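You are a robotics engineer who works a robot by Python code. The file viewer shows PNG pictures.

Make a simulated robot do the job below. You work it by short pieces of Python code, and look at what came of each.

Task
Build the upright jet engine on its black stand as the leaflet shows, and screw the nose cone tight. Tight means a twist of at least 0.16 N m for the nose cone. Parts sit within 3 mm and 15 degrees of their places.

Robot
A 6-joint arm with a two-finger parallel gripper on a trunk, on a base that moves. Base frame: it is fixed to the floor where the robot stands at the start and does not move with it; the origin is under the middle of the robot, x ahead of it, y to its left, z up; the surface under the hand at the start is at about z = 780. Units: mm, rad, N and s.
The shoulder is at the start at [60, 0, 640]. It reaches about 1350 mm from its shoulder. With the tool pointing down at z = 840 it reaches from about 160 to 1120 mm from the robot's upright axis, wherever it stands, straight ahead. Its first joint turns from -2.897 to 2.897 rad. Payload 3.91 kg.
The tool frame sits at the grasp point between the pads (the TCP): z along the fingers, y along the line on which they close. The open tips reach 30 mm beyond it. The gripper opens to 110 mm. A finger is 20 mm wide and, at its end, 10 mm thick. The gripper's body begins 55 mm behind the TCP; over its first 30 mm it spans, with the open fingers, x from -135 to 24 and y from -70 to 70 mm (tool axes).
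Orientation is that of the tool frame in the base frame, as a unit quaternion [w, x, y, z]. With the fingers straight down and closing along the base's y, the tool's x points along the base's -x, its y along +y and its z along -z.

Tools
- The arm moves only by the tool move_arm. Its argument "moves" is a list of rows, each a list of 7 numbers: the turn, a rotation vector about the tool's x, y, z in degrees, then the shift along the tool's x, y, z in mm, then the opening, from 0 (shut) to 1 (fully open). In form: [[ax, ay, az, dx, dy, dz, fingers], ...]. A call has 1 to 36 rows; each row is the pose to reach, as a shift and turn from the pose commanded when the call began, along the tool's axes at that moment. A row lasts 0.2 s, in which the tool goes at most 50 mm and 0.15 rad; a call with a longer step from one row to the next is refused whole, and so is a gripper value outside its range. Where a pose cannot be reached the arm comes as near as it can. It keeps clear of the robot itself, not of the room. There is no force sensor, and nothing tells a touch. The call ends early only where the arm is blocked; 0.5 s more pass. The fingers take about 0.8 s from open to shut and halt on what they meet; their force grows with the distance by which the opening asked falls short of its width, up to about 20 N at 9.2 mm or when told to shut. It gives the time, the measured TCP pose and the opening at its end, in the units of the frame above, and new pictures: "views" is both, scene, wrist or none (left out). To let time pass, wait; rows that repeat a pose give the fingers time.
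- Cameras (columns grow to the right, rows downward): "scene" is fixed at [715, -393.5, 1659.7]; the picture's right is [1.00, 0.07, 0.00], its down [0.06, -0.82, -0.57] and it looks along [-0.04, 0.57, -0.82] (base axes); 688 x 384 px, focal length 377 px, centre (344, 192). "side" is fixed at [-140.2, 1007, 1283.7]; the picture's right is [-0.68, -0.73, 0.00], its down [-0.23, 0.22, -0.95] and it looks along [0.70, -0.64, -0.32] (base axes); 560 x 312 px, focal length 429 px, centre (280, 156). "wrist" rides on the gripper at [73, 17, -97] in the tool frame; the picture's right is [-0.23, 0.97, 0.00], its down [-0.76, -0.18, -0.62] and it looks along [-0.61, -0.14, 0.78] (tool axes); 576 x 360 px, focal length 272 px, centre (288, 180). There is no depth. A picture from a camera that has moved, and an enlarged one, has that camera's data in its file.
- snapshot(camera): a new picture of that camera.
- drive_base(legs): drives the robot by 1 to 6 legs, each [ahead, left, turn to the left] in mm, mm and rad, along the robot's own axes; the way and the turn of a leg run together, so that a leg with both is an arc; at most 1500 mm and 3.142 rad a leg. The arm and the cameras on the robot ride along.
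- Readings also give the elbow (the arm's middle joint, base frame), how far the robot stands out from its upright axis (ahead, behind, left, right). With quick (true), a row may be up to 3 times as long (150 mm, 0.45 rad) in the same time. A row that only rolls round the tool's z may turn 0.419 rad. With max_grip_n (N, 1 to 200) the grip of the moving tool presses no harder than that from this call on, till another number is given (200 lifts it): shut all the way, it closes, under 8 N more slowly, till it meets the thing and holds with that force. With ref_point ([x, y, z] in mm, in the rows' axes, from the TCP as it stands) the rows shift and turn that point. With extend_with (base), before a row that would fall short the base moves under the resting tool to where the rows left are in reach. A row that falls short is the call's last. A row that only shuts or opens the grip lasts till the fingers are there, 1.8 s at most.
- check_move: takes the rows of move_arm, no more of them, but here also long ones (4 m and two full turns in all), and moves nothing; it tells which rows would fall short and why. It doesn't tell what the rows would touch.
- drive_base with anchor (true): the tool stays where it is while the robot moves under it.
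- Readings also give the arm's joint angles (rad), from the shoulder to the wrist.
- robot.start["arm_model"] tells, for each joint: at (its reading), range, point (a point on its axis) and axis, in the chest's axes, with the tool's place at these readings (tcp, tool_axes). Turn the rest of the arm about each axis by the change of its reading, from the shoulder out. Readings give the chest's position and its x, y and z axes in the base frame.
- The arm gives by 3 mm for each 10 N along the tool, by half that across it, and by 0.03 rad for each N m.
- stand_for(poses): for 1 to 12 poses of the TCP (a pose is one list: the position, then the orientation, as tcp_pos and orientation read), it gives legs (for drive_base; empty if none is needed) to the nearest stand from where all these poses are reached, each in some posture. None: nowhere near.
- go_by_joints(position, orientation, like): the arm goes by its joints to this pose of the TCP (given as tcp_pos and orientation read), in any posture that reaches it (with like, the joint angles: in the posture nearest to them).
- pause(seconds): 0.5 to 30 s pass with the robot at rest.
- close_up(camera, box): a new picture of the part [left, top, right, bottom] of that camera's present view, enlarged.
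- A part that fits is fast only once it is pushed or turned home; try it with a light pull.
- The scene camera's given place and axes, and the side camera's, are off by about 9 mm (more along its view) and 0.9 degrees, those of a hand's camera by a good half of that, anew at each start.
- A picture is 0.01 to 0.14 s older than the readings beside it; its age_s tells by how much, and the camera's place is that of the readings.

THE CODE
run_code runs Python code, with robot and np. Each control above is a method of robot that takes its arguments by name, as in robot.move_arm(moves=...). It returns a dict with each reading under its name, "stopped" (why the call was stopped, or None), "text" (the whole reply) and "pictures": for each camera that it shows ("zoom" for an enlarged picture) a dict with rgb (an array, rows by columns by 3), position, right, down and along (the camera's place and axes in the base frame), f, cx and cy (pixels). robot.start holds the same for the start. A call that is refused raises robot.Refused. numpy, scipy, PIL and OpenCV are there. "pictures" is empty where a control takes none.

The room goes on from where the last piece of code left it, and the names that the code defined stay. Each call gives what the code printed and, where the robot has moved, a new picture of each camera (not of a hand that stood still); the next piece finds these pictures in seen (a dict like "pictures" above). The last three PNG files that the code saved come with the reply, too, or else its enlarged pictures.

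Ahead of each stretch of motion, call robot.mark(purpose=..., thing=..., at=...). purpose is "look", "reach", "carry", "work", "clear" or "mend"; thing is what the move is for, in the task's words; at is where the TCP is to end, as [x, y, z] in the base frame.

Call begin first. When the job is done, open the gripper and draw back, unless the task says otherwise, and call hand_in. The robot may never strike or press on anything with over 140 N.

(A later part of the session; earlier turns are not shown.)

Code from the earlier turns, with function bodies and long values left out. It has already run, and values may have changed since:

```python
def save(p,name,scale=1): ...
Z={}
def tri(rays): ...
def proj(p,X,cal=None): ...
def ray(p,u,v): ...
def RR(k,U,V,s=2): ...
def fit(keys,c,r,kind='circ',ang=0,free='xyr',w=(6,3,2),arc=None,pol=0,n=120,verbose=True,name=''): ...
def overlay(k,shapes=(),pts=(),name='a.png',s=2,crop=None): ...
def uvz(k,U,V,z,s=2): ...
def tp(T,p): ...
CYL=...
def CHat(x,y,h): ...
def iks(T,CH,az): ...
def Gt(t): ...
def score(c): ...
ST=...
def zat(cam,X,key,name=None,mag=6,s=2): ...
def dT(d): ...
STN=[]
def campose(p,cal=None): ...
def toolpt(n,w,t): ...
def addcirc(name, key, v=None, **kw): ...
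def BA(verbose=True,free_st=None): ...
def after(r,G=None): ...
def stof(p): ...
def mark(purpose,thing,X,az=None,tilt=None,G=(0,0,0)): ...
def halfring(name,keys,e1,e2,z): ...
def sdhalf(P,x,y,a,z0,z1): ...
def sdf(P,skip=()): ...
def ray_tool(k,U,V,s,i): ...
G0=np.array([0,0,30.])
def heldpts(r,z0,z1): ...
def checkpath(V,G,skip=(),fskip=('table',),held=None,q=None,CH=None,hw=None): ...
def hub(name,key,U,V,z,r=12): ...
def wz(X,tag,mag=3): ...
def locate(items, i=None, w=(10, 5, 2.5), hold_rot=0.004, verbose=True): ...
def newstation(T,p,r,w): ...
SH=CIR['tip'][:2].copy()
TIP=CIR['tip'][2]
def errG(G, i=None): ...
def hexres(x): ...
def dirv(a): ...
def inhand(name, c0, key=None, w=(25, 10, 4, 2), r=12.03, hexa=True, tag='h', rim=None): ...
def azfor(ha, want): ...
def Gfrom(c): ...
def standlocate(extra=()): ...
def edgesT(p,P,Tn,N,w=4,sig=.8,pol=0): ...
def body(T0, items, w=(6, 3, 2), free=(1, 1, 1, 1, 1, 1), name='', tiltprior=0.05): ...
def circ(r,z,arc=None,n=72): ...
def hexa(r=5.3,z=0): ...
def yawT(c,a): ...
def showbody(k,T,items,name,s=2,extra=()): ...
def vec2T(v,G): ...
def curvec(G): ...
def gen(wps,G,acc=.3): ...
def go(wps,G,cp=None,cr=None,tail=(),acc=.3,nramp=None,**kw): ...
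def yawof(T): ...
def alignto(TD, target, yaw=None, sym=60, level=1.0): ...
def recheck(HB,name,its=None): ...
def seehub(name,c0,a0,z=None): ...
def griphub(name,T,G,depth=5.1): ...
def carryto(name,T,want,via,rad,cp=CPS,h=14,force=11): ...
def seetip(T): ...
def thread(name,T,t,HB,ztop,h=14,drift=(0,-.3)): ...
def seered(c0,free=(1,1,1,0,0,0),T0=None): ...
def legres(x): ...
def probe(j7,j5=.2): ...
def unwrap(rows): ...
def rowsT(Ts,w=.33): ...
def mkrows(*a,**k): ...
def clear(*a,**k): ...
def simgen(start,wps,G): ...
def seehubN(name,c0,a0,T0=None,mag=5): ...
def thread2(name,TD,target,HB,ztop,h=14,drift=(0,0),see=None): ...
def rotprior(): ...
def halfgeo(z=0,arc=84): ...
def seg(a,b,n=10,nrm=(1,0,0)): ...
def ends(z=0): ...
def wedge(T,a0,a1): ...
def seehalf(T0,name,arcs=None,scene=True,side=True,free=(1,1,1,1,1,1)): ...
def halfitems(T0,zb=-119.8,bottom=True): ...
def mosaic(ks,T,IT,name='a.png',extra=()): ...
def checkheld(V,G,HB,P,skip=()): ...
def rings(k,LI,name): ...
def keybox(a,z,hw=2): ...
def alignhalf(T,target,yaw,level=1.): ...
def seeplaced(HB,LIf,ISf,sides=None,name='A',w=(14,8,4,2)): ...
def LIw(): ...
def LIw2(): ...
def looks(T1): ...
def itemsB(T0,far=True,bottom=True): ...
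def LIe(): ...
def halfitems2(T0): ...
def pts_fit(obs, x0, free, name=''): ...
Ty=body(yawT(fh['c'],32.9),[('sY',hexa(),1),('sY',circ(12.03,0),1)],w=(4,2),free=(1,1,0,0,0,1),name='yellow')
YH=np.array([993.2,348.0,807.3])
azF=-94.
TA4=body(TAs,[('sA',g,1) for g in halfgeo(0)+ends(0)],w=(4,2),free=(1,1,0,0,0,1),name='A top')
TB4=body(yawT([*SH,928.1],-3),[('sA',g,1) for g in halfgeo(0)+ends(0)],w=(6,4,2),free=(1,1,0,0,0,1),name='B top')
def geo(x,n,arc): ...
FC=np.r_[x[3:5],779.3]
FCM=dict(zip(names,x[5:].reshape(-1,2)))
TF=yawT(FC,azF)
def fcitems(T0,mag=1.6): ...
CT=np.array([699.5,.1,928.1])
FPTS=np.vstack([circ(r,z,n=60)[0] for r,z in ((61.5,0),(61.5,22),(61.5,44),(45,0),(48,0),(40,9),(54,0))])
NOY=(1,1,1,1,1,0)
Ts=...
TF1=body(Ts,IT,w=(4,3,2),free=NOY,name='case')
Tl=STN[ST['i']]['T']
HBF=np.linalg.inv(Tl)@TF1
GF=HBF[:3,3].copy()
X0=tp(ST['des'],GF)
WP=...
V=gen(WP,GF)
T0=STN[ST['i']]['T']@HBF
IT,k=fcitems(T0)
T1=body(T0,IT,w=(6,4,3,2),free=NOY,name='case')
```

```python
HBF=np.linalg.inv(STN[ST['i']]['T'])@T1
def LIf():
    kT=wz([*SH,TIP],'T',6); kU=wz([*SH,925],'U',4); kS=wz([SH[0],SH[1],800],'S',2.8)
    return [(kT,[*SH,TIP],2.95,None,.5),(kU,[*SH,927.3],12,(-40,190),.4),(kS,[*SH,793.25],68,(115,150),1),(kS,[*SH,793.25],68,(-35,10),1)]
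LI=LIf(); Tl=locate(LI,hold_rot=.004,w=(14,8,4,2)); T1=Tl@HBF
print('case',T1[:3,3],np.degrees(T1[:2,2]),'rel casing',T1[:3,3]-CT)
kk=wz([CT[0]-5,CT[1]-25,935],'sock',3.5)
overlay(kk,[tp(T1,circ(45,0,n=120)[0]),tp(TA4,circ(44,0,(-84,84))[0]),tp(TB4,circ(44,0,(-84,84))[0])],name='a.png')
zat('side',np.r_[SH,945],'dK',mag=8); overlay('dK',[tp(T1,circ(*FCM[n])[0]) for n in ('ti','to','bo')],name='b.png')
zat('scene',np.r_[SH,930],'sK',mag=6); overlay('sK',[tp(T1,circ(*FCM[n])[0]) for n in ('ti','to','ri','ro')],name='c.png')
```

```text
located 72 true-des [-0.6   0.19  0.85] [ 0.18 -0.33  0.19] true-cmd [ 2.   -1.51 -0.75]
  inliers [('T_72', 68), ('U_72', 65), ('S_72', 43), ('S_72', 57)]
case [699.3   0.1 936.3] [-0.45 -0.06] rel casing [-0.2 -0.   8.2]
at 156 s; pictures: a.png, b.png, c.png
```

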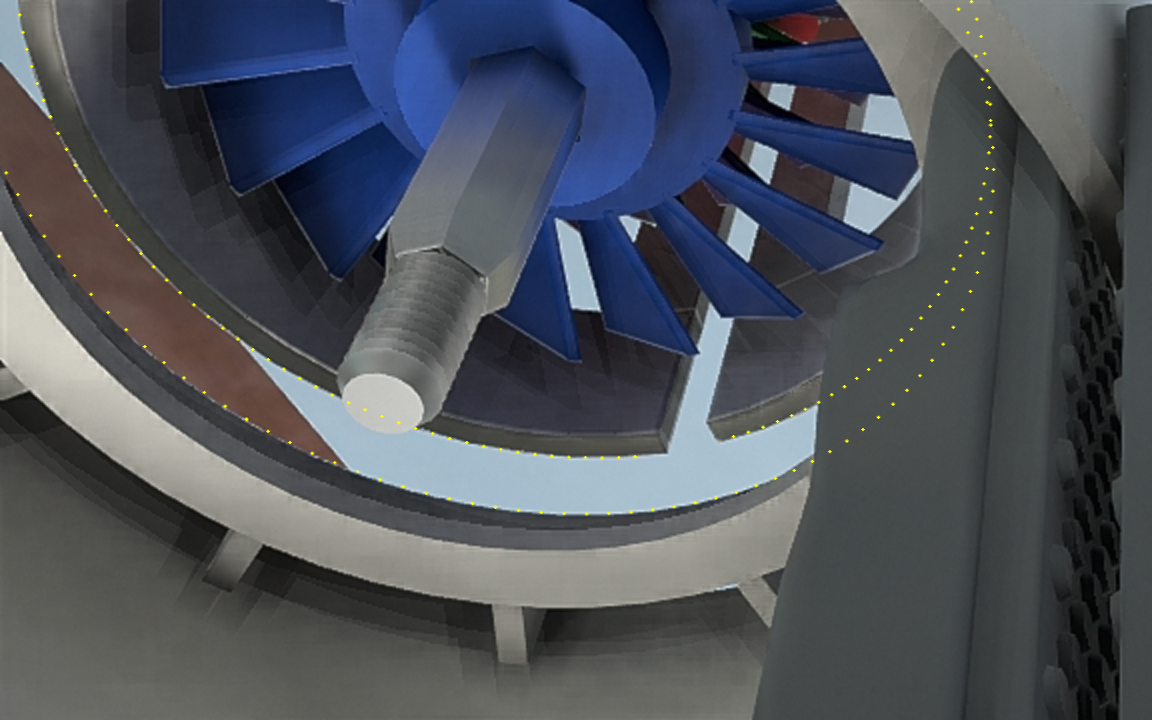

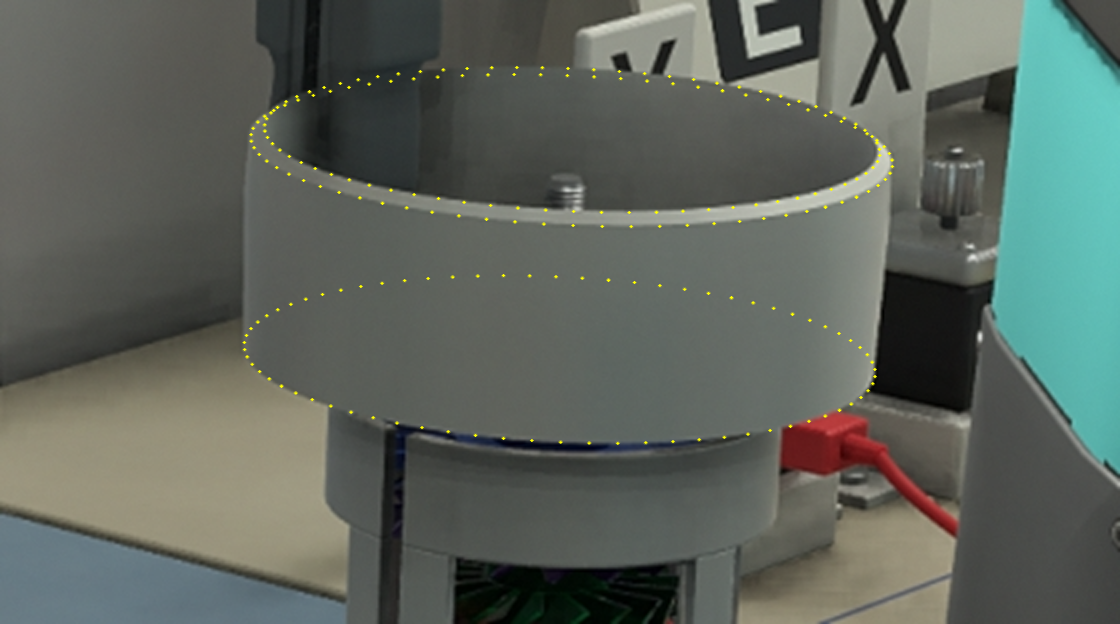

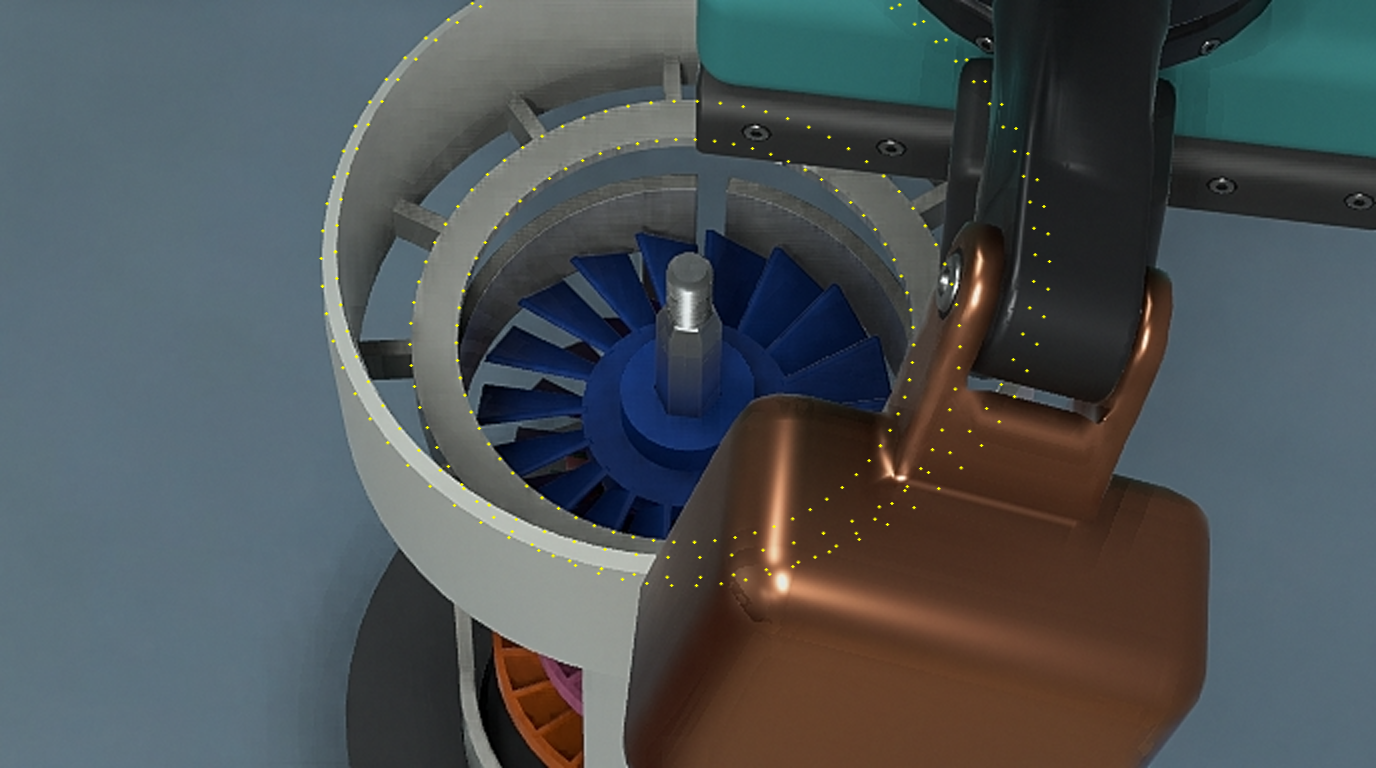

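```python
GP,w1=alignto(T1,[CT[0]+.2,CT[1],933],None,level=1); dzf=w1['X'][2]-933
mark('carry','fan case',np.r_[w1['X'][:2],920.1+dzf],G=GP)
go([w1|dict(v=.08,b=1),dict(X=np.r_[w1['X'][:2],923.3+dzf],v=.09)],GP)
def seefc():
    rotprior(); T0=STN[ST['i']]['T']@HBF; IT,k=fcitems(T0); T1=body(T0,IT,w=(5,3,2),free=NOY,name='in hand'); print('moved in grip',T1[:3,3]-T0[:3,3],np.degrees(T1[:2,2]-T0[:2,2]))
    HB=np.linalg.inv(STN[ST['i']]['T'])@T1; Tl=locate(LIf(),hold_rot=.004,w=(14,8,4,2)); T1=Tl@HB
    print('case',T1[:3,3],np.degrees(T1[:2,2]),'rel casing',T1[:3,3]-CT); showbody(k,T1,IT,'a.png')
    zat('side',np.r_[SH,935],'dK',mag=7); overlay('dK',[tp(T1,circ(*FCM[n])[0]) for n in ('ti','to','bo')],name='b.png')
    return T1
T1=seefc()
```

```text
shift [ 0.4  0.  -3.3] yaw 0 level [-0.06  0.45]
station 73 t 157.0 stopped None tcp [760.4, -0.1, 974.1] grip 2.6 q [ 0.59 -0.26  0.    2.    0.    1.41  1.04]
   cam - des [0.12 1.39 0.8 ] [ 0.29 -0.33  0.25]   rd - des [0.76 1.73 1.35] [ 0.15 -0.37  0.19]
in hand at [700.33  -0.06 922.46] axis (deg) [-0.03 -0.06] yaw -94.07 [('fc_73', 57, 60), ('fc_73', 40, 40), ('fc_73', 32, 38), ('fc_73', 41, 60)]
moved in grip [0.02 0.02 0.02] [-0.01 -0.02]
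located 73 true-des [-0.3   0.4   0.07] [ 0.21 -0.27  0.22] true-cmd [ 2.3  -1.3  -1.53]
  inliers [('T_73', 68), ('U_73', 55), ('S_73', 39), ('S_73', 57)]
case [699.96   0.34 922.62] [ 0.05 -0.05] rel casing [ 0.46  0.24 -5.48]
at 157 s; pictures: scene, wrist, side, a.png, b.png
```

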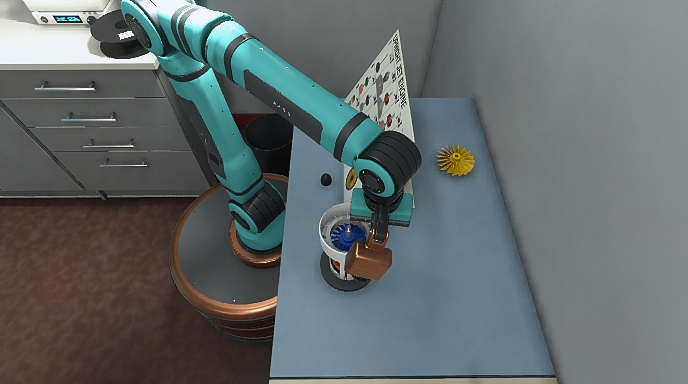

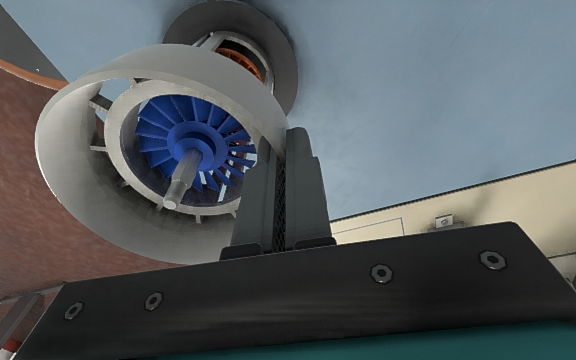

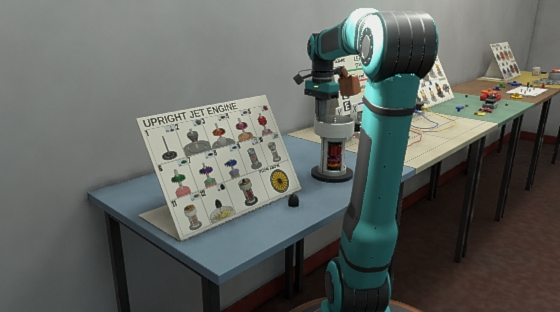

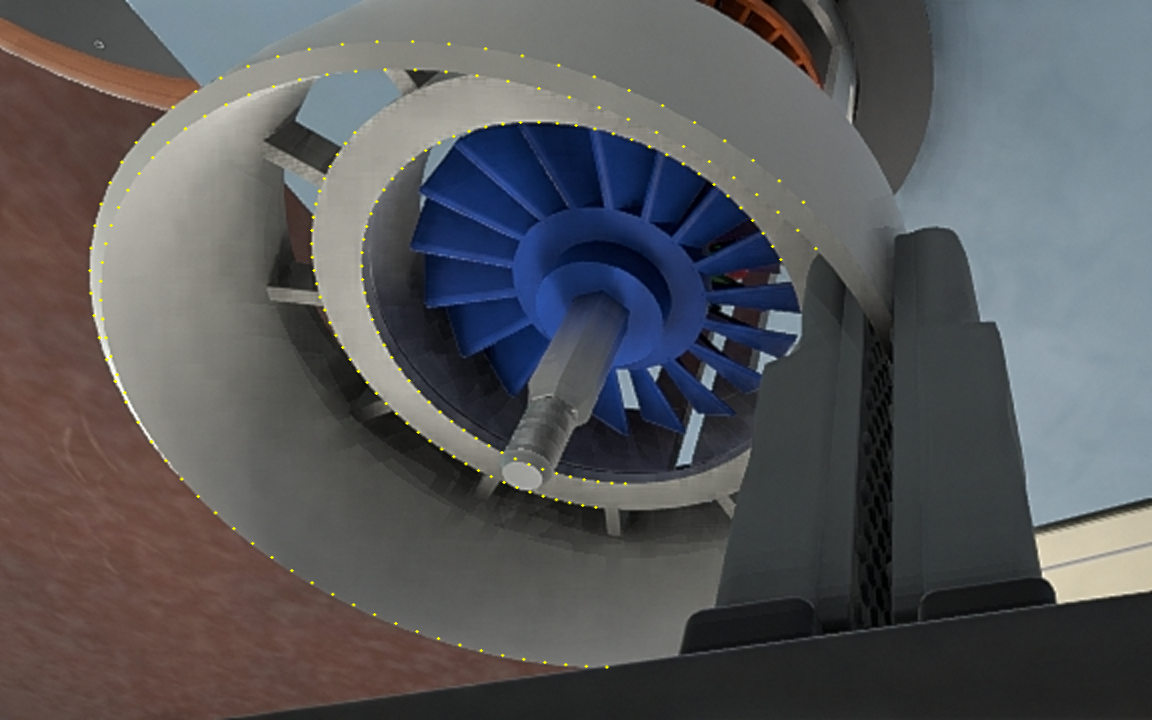

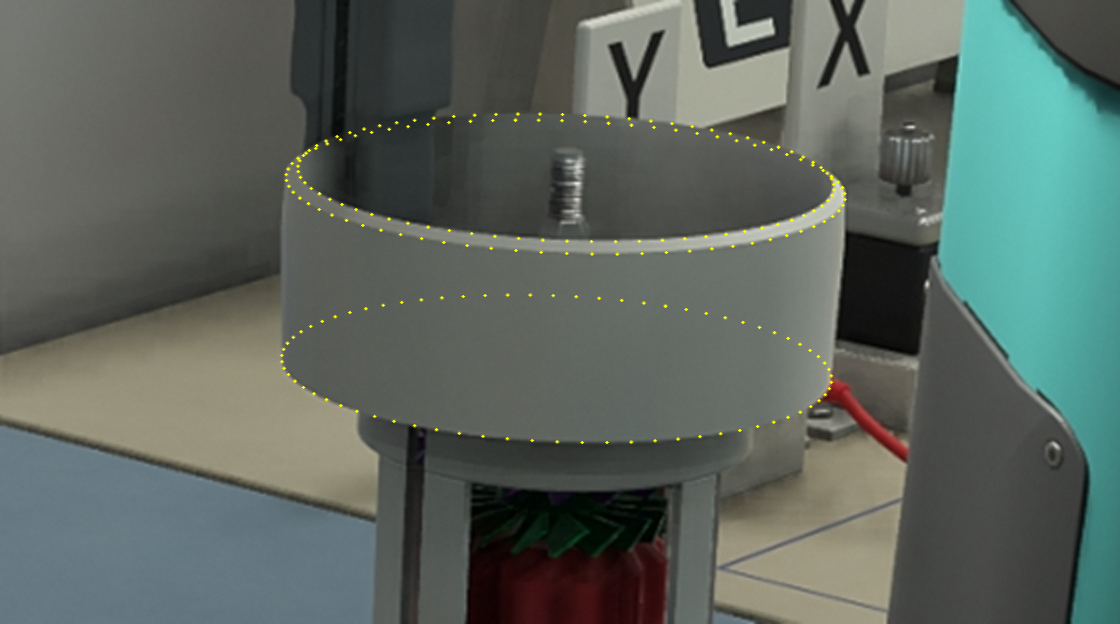

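```python
go([dict(dX=[-.2,-.2,-3.9],v=.05)],GP)
T1=seefc()
kk=wz([CT[0]-5,CT[1]-25,930],'sock',3.5); save(Z[kk],'c.png',2)
```

```text
station 74 t 157.7 stopped None tcp [758.8, -1.0, 971.0] grip 2.6 q [ 0.6  -0.26  0.    2.    0.    1.4   1.04]
   cam - des [0.49 1.89 2.55] [ 0.27 -0.26  0.16]   rd - des [-0.64  1.03  2.15] [ 0.15 -0.37  0.19]
in hand at [700.11  -0.22 918.64] axis (deg) [ 0.04 -0.05] yaw -94.11 [('fc_74', 57, 60), ('fc_74', 36, 39), ('fc_74', 34, 39), ('fc_74', 42, 59)]
moved in grip [0.03 0.02 0.07] [ 0.02 -0.02]
located 74 true-des [-0.14  0.01  1.94] [ 0.2  -0.27  0.18] true-cmd [ 2.46 -1.69  0.34]
  inliers [('T_74', 67), ('U_74', 56), ('S_74', 39), ('S_74', 55)]
case [699.93  -0.22 920.63] [ 0.08 -0.04] rel casing [ 0.43 -0.32 -7.47]
at 158 s; pictures: scene, wrist, side, a.png, b.png, c.png
```

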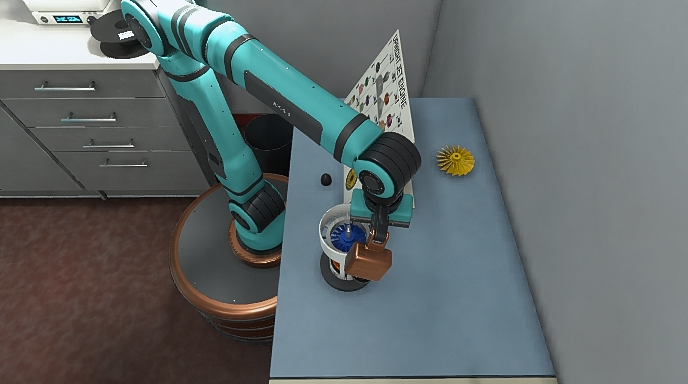

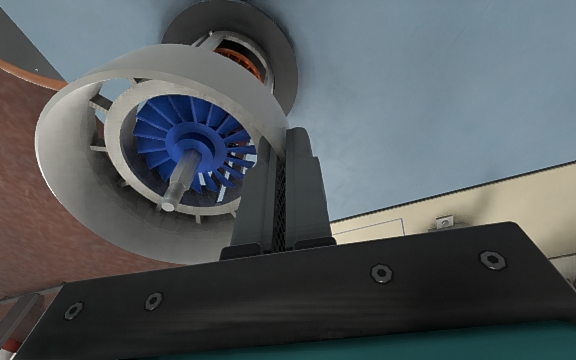

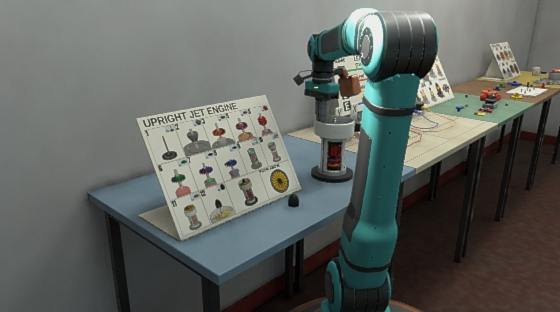

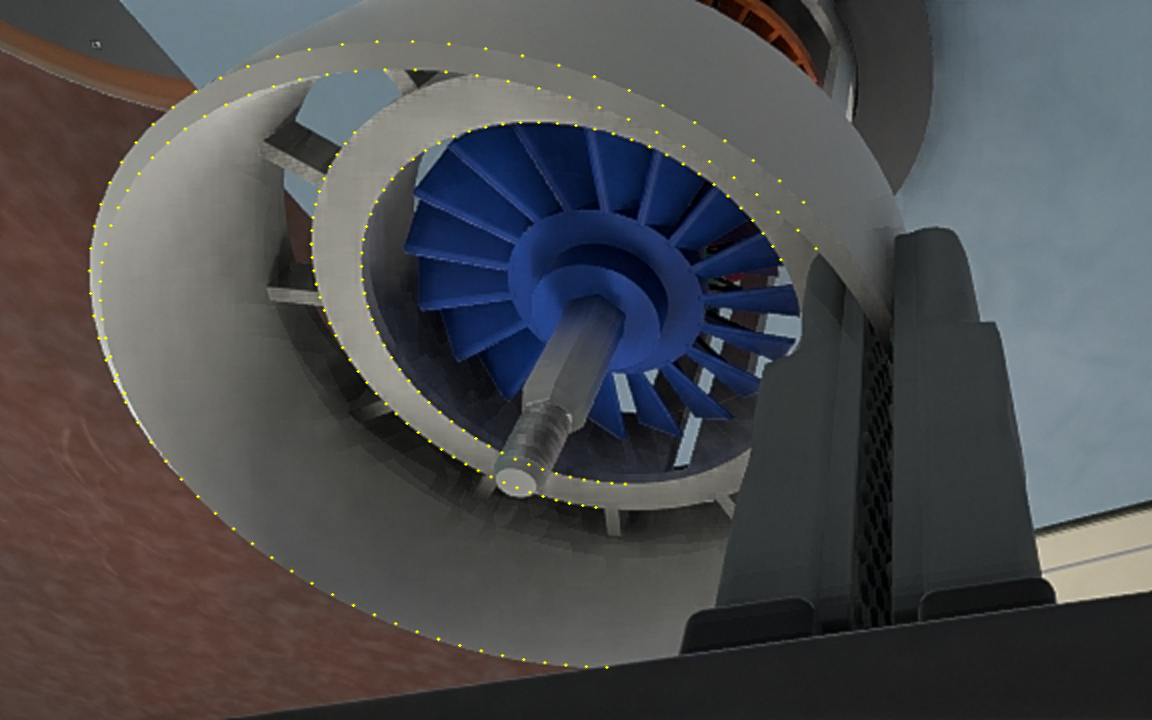

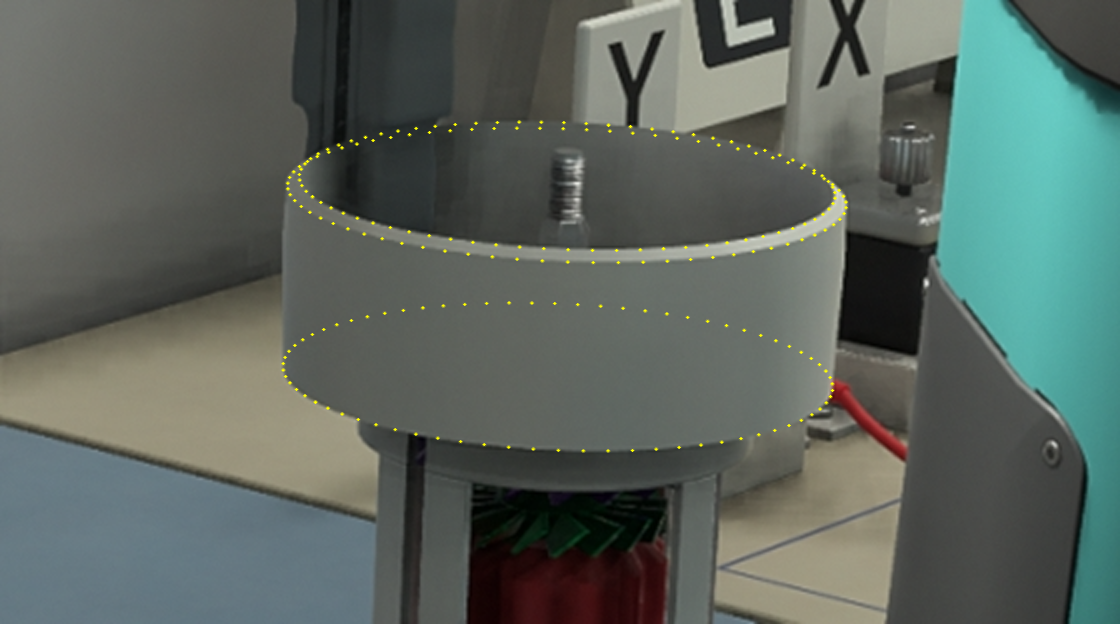

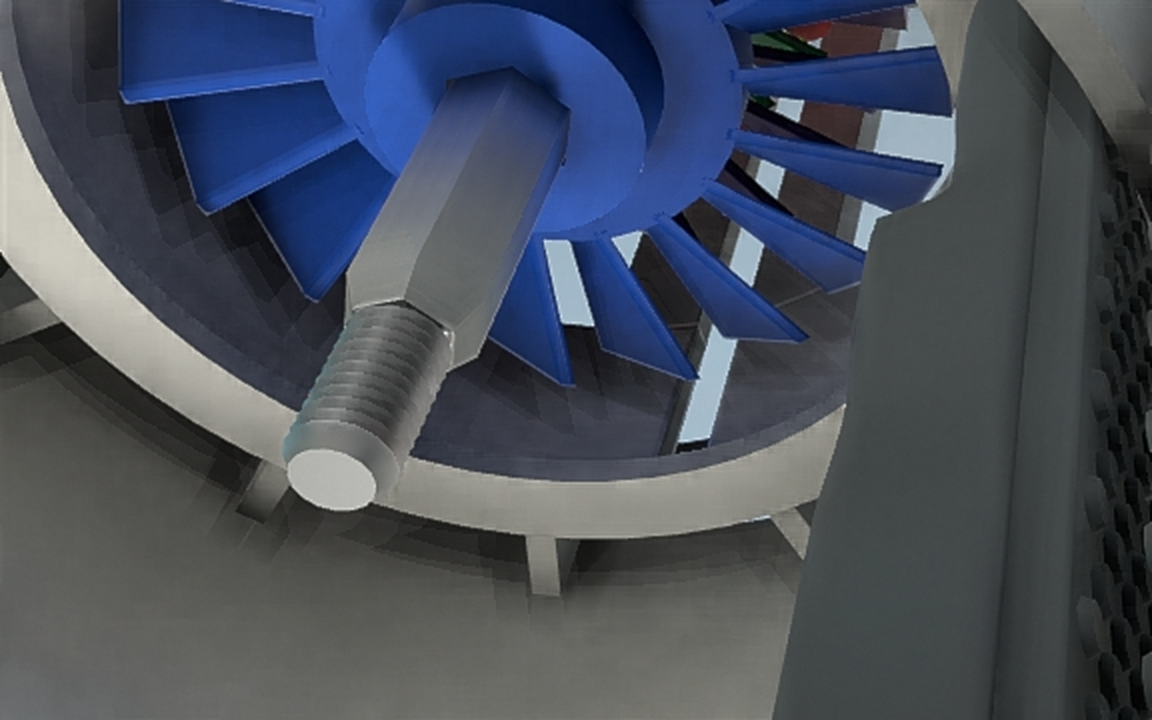

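```python
Tprev=STN[72]['T']@HBF
for z0 in (8.,8.8):
    T=body(Tprev,[('sock_72',circ(40,z0,(320,385),40),1)],w=(2.5,2),free=(0,0,1,0,0,0),name='lip'); print(z0+T[2,3]-Tprev[2,3])
T=body(Tprev,[('sock_72',circ(40,10.76,(300,385),40),1)],w=(2.5,2),free=(0,0,1,0,0,0),name='lip top'); print(10.76+T[2,3]-Tprev[2,3])
overlay('sock_72',[tp(Tprev,circ(40,8.,n=120)[0])],name='a.png')
overlay(kk,[tp(T1,circ(40,8.,n=120)[0]),tp(TA4,circ(41,0,(-84,84))[0])],name='b.png')
```

```text
lip at [699.3    0.1  935.92] axis (deg) [-0.45 -0.06] yaw -94.09 [('sock_72', 36, 39)]
7.622767091783317
lip at [699.3    0.1  936.26] axis (deg) [-0.45 -0.06] yaw -94.09 [('sock_72', 12, 25)]
8.765129663900552
lip top at [699.3    0.1  936.16] axis (deg) [-0.45 -0.06] yaw -94.09 [('sock_72', 40, 40)]
10.629313499496448
at 158 s; pictures: a.png, b.png
```

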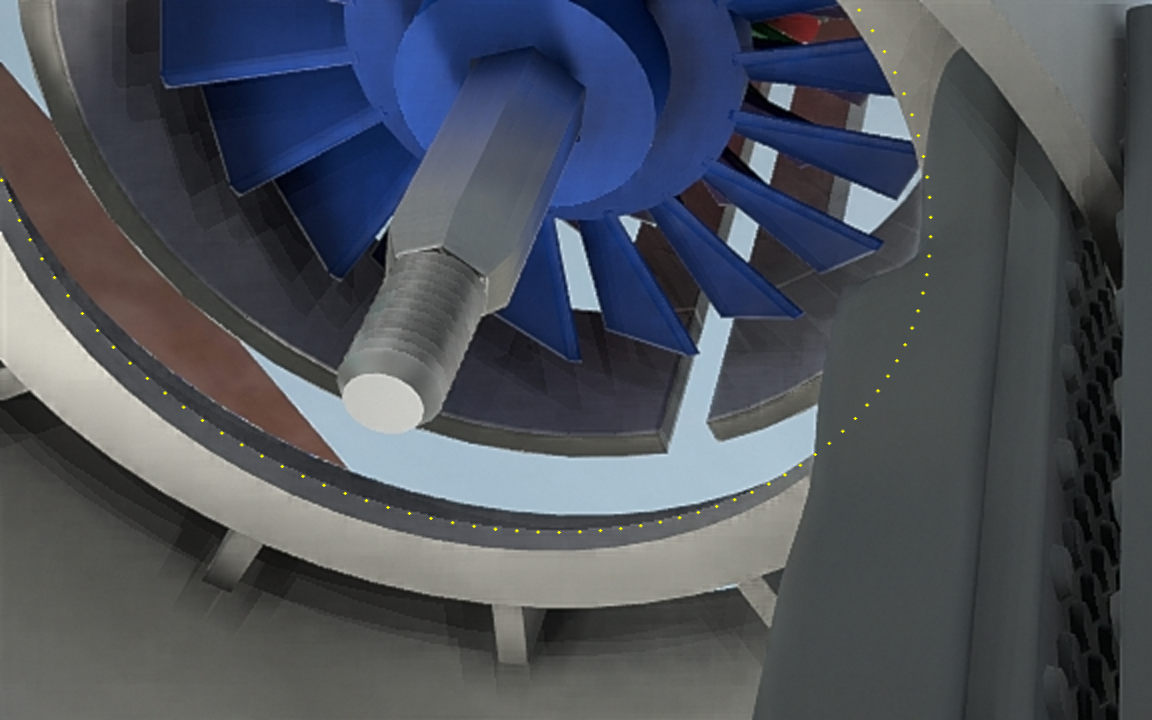

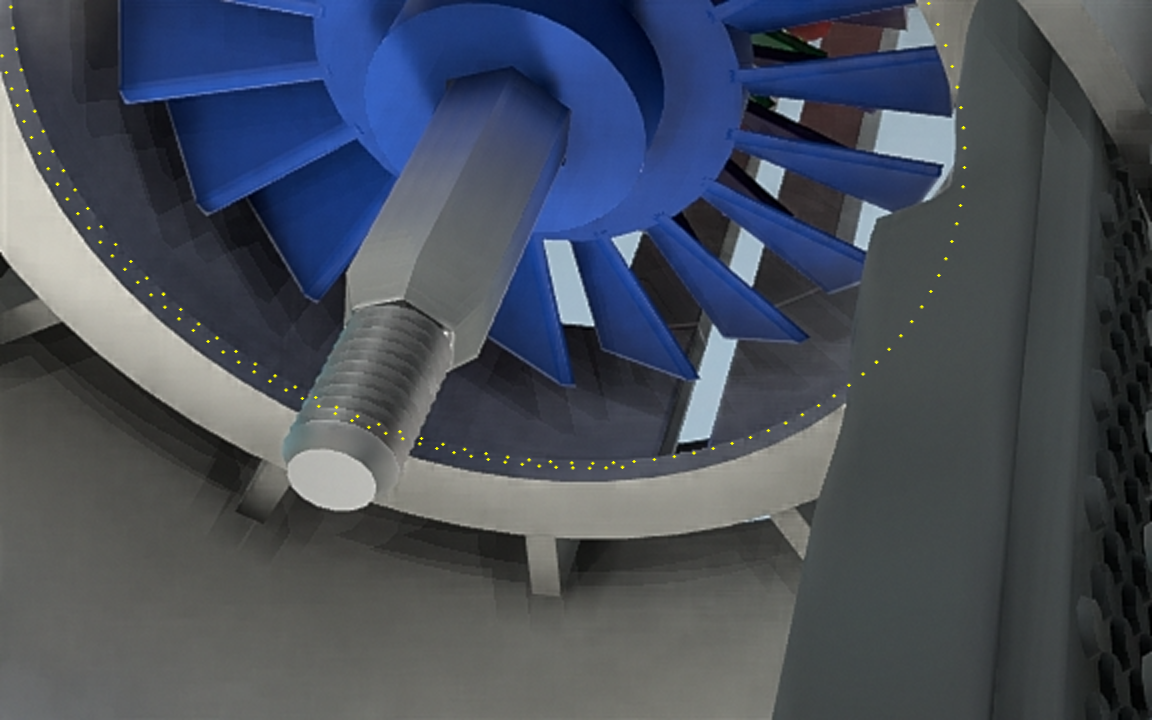

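```python
TFs=T1.copy()
CYL['fcs']=(699.9,-.2,61.7,920.4,964.5)
azY=33.17-120
X=tp(ST['des'],G0)+[0,0,1.2]
WP=[dict(X=X+[0,0,48],b=14,v=.6),dict(X=[940,110,975],az=azY,w=30,rx=0,ry=0,b=80),dict(X=[YH[0],YH[1]-20,885],w=38,b=45),dict(X=YH+[0,0,7],v=.55)]
w_save=ST['w']; ST['w']=14
V=gen(WP,G0); checkpath(V[2:],G0); ST['w']=w_save
print(V[:,:6].round(1))
```

```text
14 rows; least clearance [('fing-yhub', 10, 13), ('fing-yellow', 18, 13), ('fing-fcs', 23, 0), ('arm-leaflet', 28, 13), ('arm-table', 37, 13), ('hand-leaflet', 48, 4)] end q [-0.17  0.07  0.    1.92 -0.    1.15  1.69]
[[759.2  -2.1 951.  -94.    0.   14. ]
 [759.4  -2.  977.  -94.    0.   14. ]
 [786.9  15.1 986.1 -92.9   0.   16.5]
 [824.4  38.4 983.3 -91.4   0.   19.8]
 [861.9  61.6 980.6 -89.9   0.   23.1]
 [898.1  86.7 976.8 -88.5   0.   26.3]
 [927.9 118.1 968.6 -87.5   0.   29.2]
 [948.7 154.8 956.  -86.9   0.   31.5]
 [960.6 194.3 940.2 -86.8   0.   33.1]
 [970.3 234.2 923.7 -86.8   0.   34.6]
 [980.  274.  907.3 -86.8   0.   36. ]
 [988.6 310.6 888.2 -86.8   0.   37.3]
 [992.6 332.4 861.6 -86.8   0.   37.9]
 [993.2 341.7 836.6 -86.8   0.   38. ]
 [993.2 346.2 820.6 -86.8   0.   38. ]
 [993.2 348.  814.3 -86.8   0.   38. ]]
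at 158 s; pictures: none, as the robot has not moved
```

```python
mark('clear','fan case',X,G=G0)
go([dict(dX=[0,0,1.2],v=.05)],G0,tail=[14])
mark('reach','yellow fan',YH+[0,0,7],az=azY,G=G0)
go(WP,G0,cp=(-3.2,0.8,0.4),nramp=8)
rotprior(); save(ST['p'],'w.png',2)
TY=seehubN('fan',YH,33.17)
zat('scene',np.r_[SH,930],'sK',mag=5); overlay('sK',[tp(TFs,circ(*FCM[n])[0]) for n in ('ti','to','ri','ro')],name='c.png')
```

```text
station 75 t 158.3 stopped None tcp [758.8, -0.6, 970.7] grip 13.6 q [ 0.59 -0.26  0.    2.    0.    1.41  1.04]
   cam - des [0.43 2.31 1.07] [ 0.28 -0.17  0.15]   rd - des [-0.64  1.43  0.65] [ 0.15 -0.21  0.19]
station 76 t 162.8 stopped None tcp [992.9, 347.9, 846.5] grip 38.3 q [-0.17  0.06  0.    1.92  0.    1.16  1.68]
   cam - des [-1.05  0.61  1.92] [ 0.26 -0.24 -0.03]   rd - des [-0.3 -0.1  2.2] [ 0.25 -0.24 -0.01]
fan at [993.55 352.41 812.72] axis (deg) [0. 0.] yaw 53.18 [('h_76', 4, 9), ('h_76', 28, 63), ('h_76', 0, 0)]
seen - assumed [0.35 4.41 5.42]
at 163 s; pictures: scene, wrist, side, w.png, a.png, c.png
```

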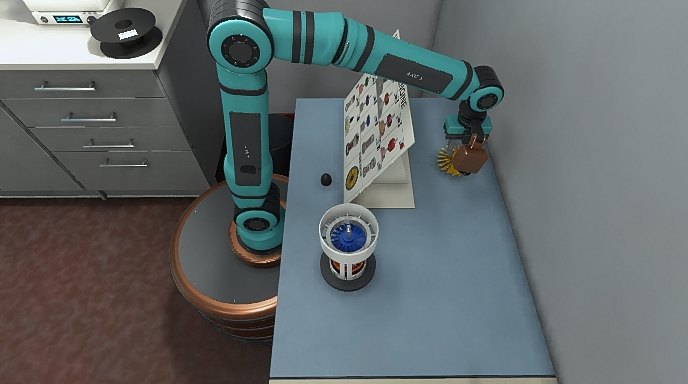

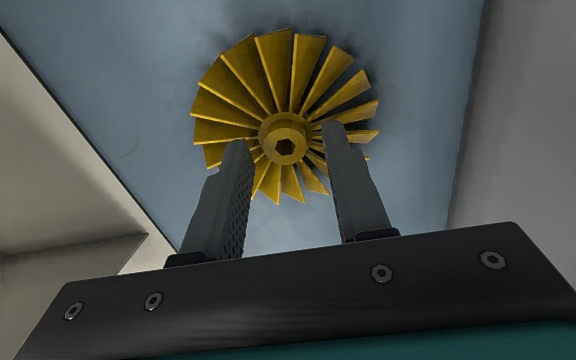

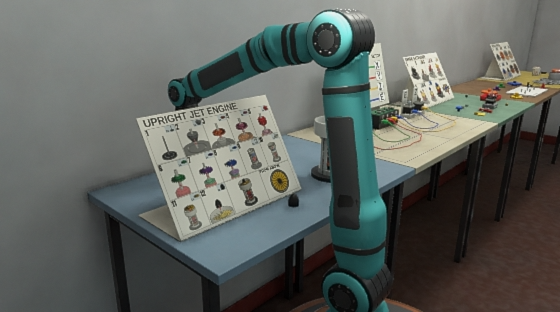

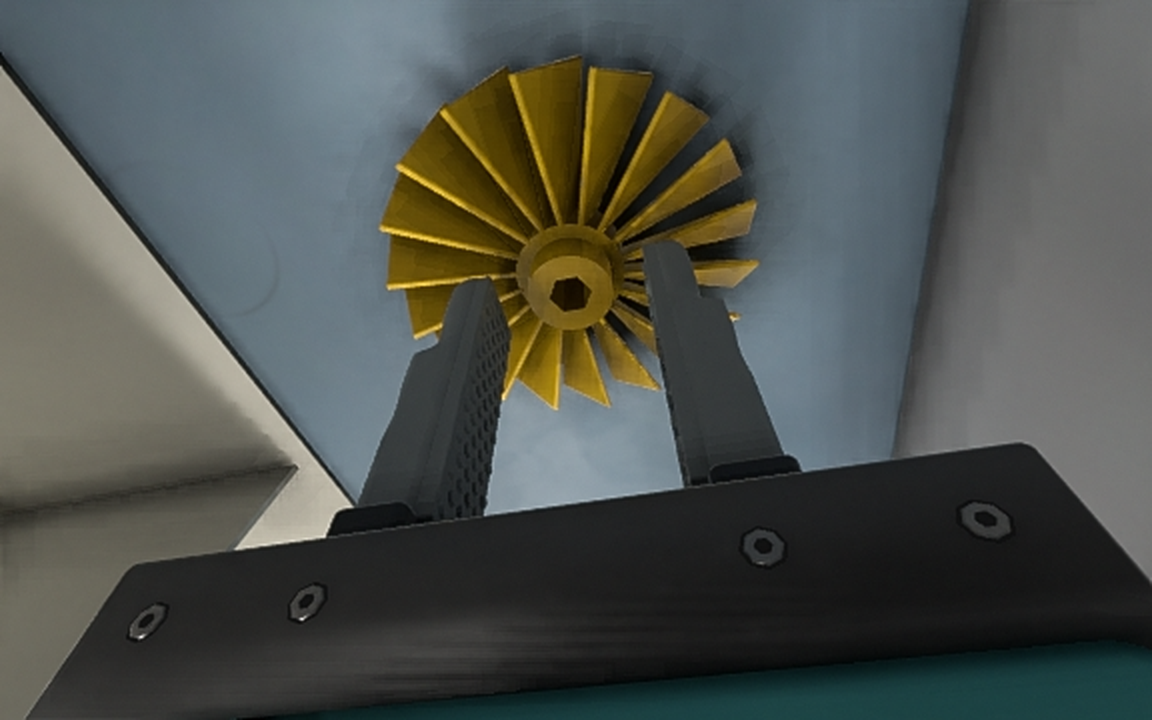

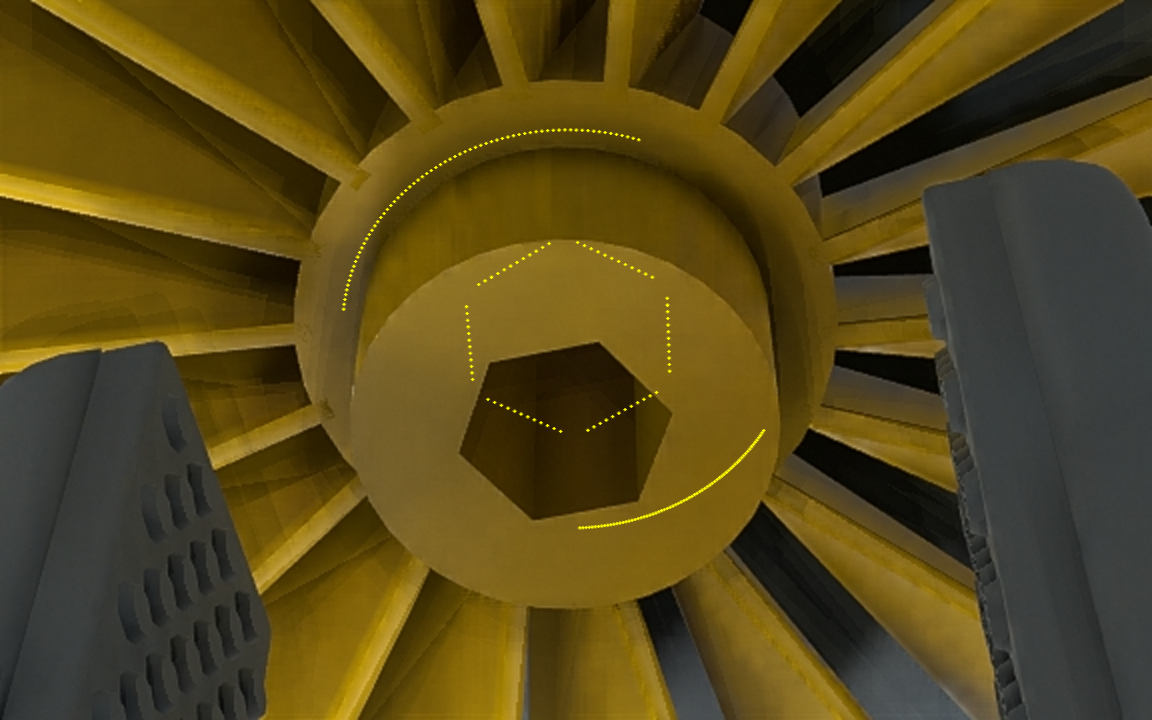

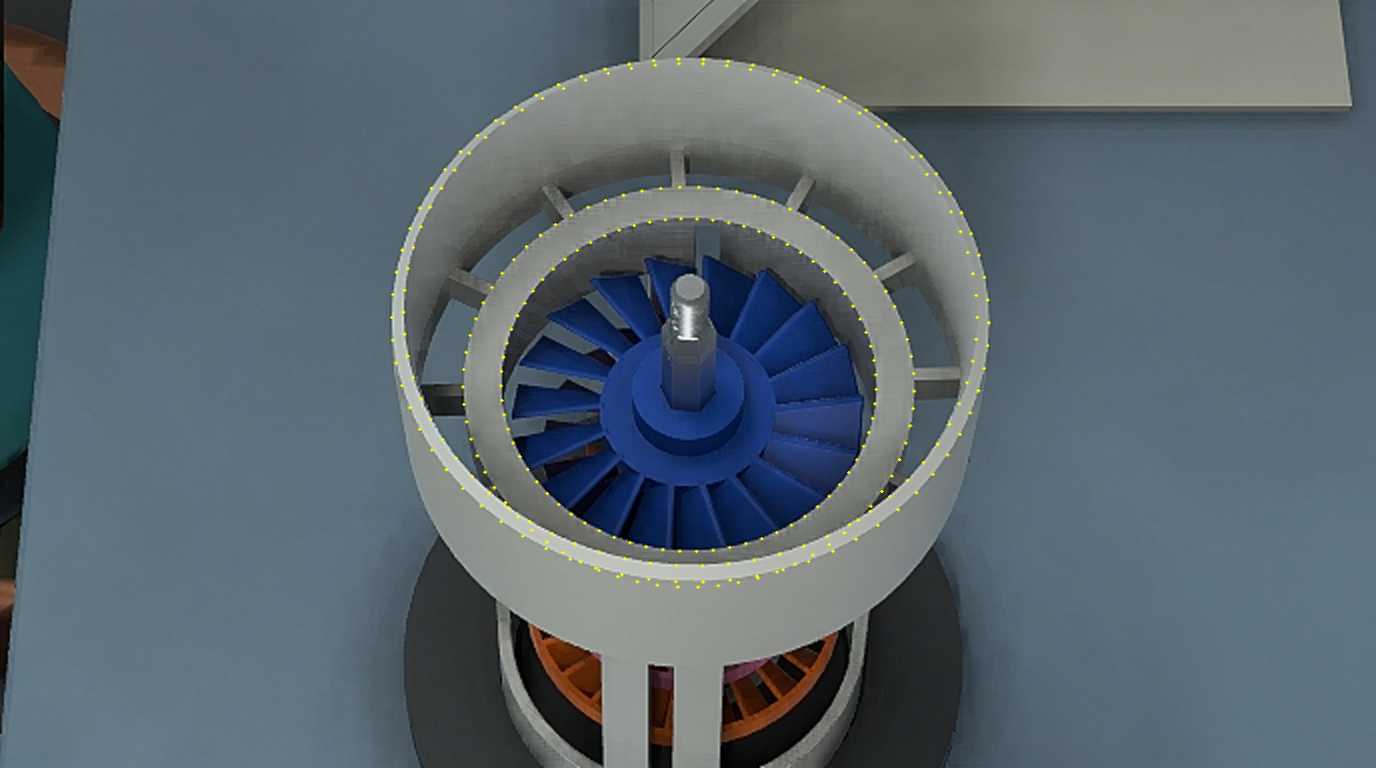

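```python
k='h_76'
c=uvz(k,566,430,809.3); IT=[(k,hexa(),1),(k,circ(12.03,0),1)]
TY=body(yawT(c,33.17),IT,w=(10,6,3,2),free=(1,1,1,0,0,1),name='fan'); showbody(k,TY,IT,'a.png')
print('tri with scene ray', tri([RR(k,*(proj(Z[k],TY[:3,3])*2-.5)),ray(Z['sY'],*proj(Z['sY'],Ty[:3,3]))]))
Tl=STN[ST['i']]['T']; print('tool',tp(np.linalg.inv(Tl),TY[:3,3]))
ff=fit([k],TY[:3,3]-[0,0,12],16,free='zr',w=(12,6,3),name='flange'); print(ff['z']-TY[2,3])
fb=fit([k],TY[:3,3]-[0,0,12],12.03,free='z',w=(12,6,3),arc=(40,140),name='hub foot'); print(fb['z']-TY[2,3])
k2=wz(TY[:3,3]-[0,0,15],'Y',1.9); save(Z[k2],'b.png',2)
```

```text
fan at [992.01 344.73 809.51] axis (deg) [0. 0.] yaw 32.73 [('h_76', 72, 72), ('h_76', 66, 72)]
tri with scene ray (array([992.13, 345.26, 810.4 ]), [np.float64(0.0178555826432905), np.float64(0.01785558264333861)])
tool [-3.35 -1.52 34.77]
flange circ {'x': 992.01, 'y': 344.73, 'z': 798.45, 'r': 16.04, 'a': 0.0} inl 66 / 75 med 0.14
-11.064085194311474
hub foot circ {'x': 992.01, 'y': 344.73, 'z': 798.48, 'r': 12.03, 'a': 0.0} inl 93 / 118 med 0.15
-11.035349119010107
at 163 s; pictures: a.png, b.png
```

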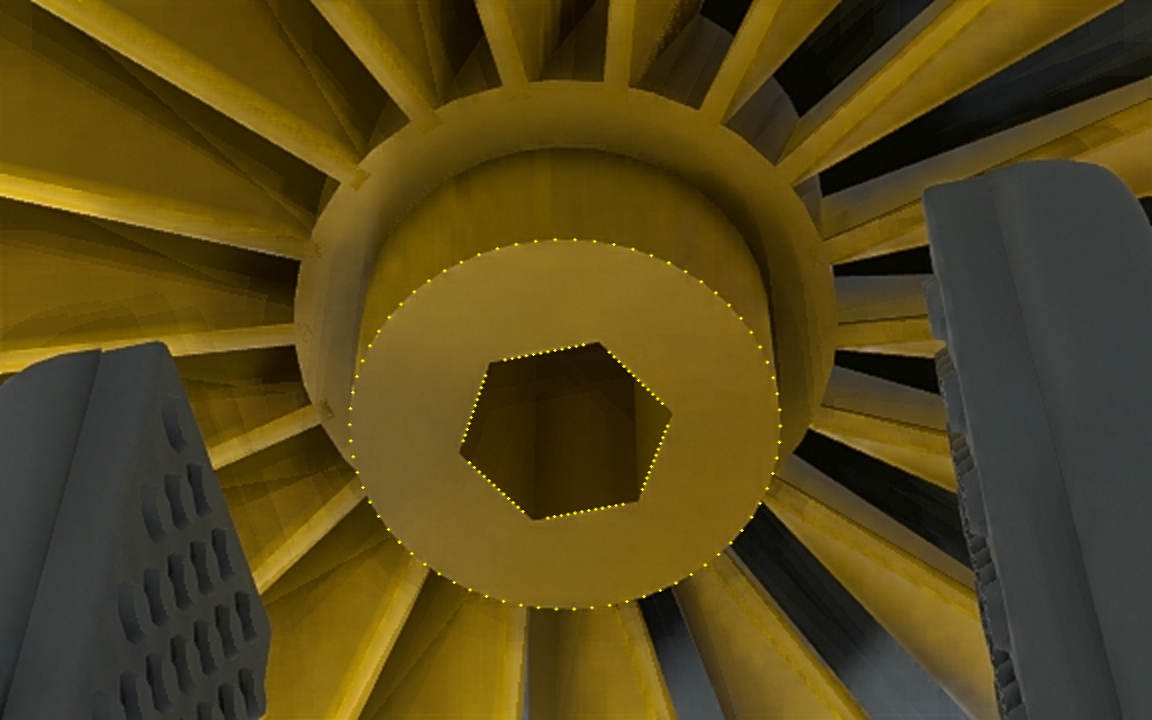

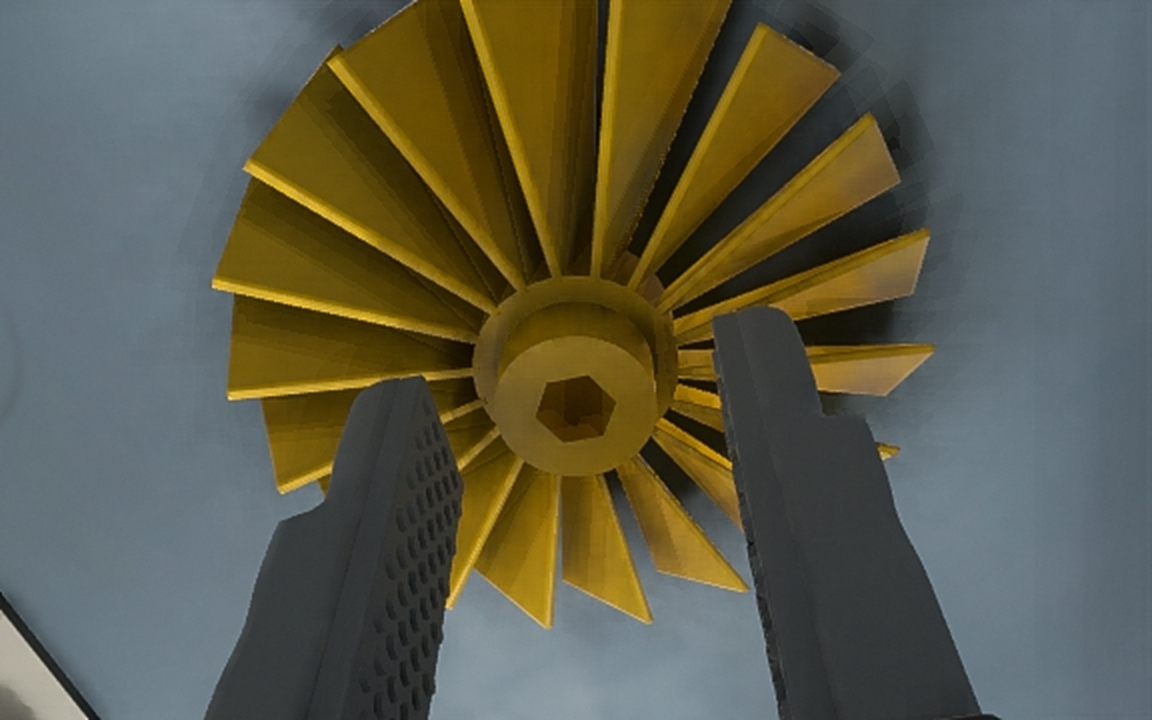

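```python
gp=TY[:3,3]-[0,0,8.6]; d=gp-tp(Tl,G0); print(d)
mark('reach','yellow fan',gp,G=G0)
go([dict(dX=[d[0],d[1],-5],w=35,az=yawof(TY)-120,v=.12,b=3),dict(dX=[0,0,d[2]+5],w=31,v=.15)],G0)
go([],G0,tail=[0],max_grip_n=7.5); rotprior()
def seefan(T0,w=(14,8,4,2),free=(1,1,1,0,0,1),name='fan'):
    k=wz(T0[:3,3],'h',4.5); a=ST['az']+180-yawof(T0)
    IT=[(k,hexa(),1),(k,circ(12.03,0,(a-50,a+50)),1),(k,circ(12.03,0,(a+150,a+210)),1),(k,circ(16.03,-11.05,(a-40,a+40)),.5)]
    T=body(T0,IT,w=w,free=free,name=name); showbody(k,T,IT,'a.png'); print('seen - assumed',T[:3,3]-T0[:3,3]); return T
TY2=seefan(TY); Tl=STN[ST['i']]['T']; print('tool',tp(np.linalg.inv(Tl),TY2[:3,3]))
```

```text
[ -1.31  -3.41 -13.39]
station 77 t 163.8 stopped None tcp [990.0, 344.9, 832.1] grip 30.6 q [-0.17  0.06  0.    1.94  0.    1.13  1.69]
   cam - des [-2.06 -0.81  1.36] [ 0.23 -0.14 -0.09]   rd - des [-1.89  0.31  1.19] [ 0.25 -0.24  0.03]
station 78 t 165.2 stopped None tcp [990.4, 344.8, 832.3] grip 20.5 q [-0.17  0.06  0.    1.94  0.    1.13  1.69]
   cam - des [-0.5   0.54  1.11] [ 0.16 -0.31  0.05]   rd - des [-1.49  0.21  1.39] [ 0.17 -0.32  0.03]
fan at [992.02 344.46 809.99] axis (deg) [0. 0.] yaw 32.69 [('h_78', 72, 72), ('h_78', 69, 71), ('h_78', 70, 72), ('h_78', 61, 65)]
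seen - assumed [ 0.   -0.27  0.48]
tool [-0.2   0.   20.92]
at 165 s; pictures: scene, wrist, side, a.png
```

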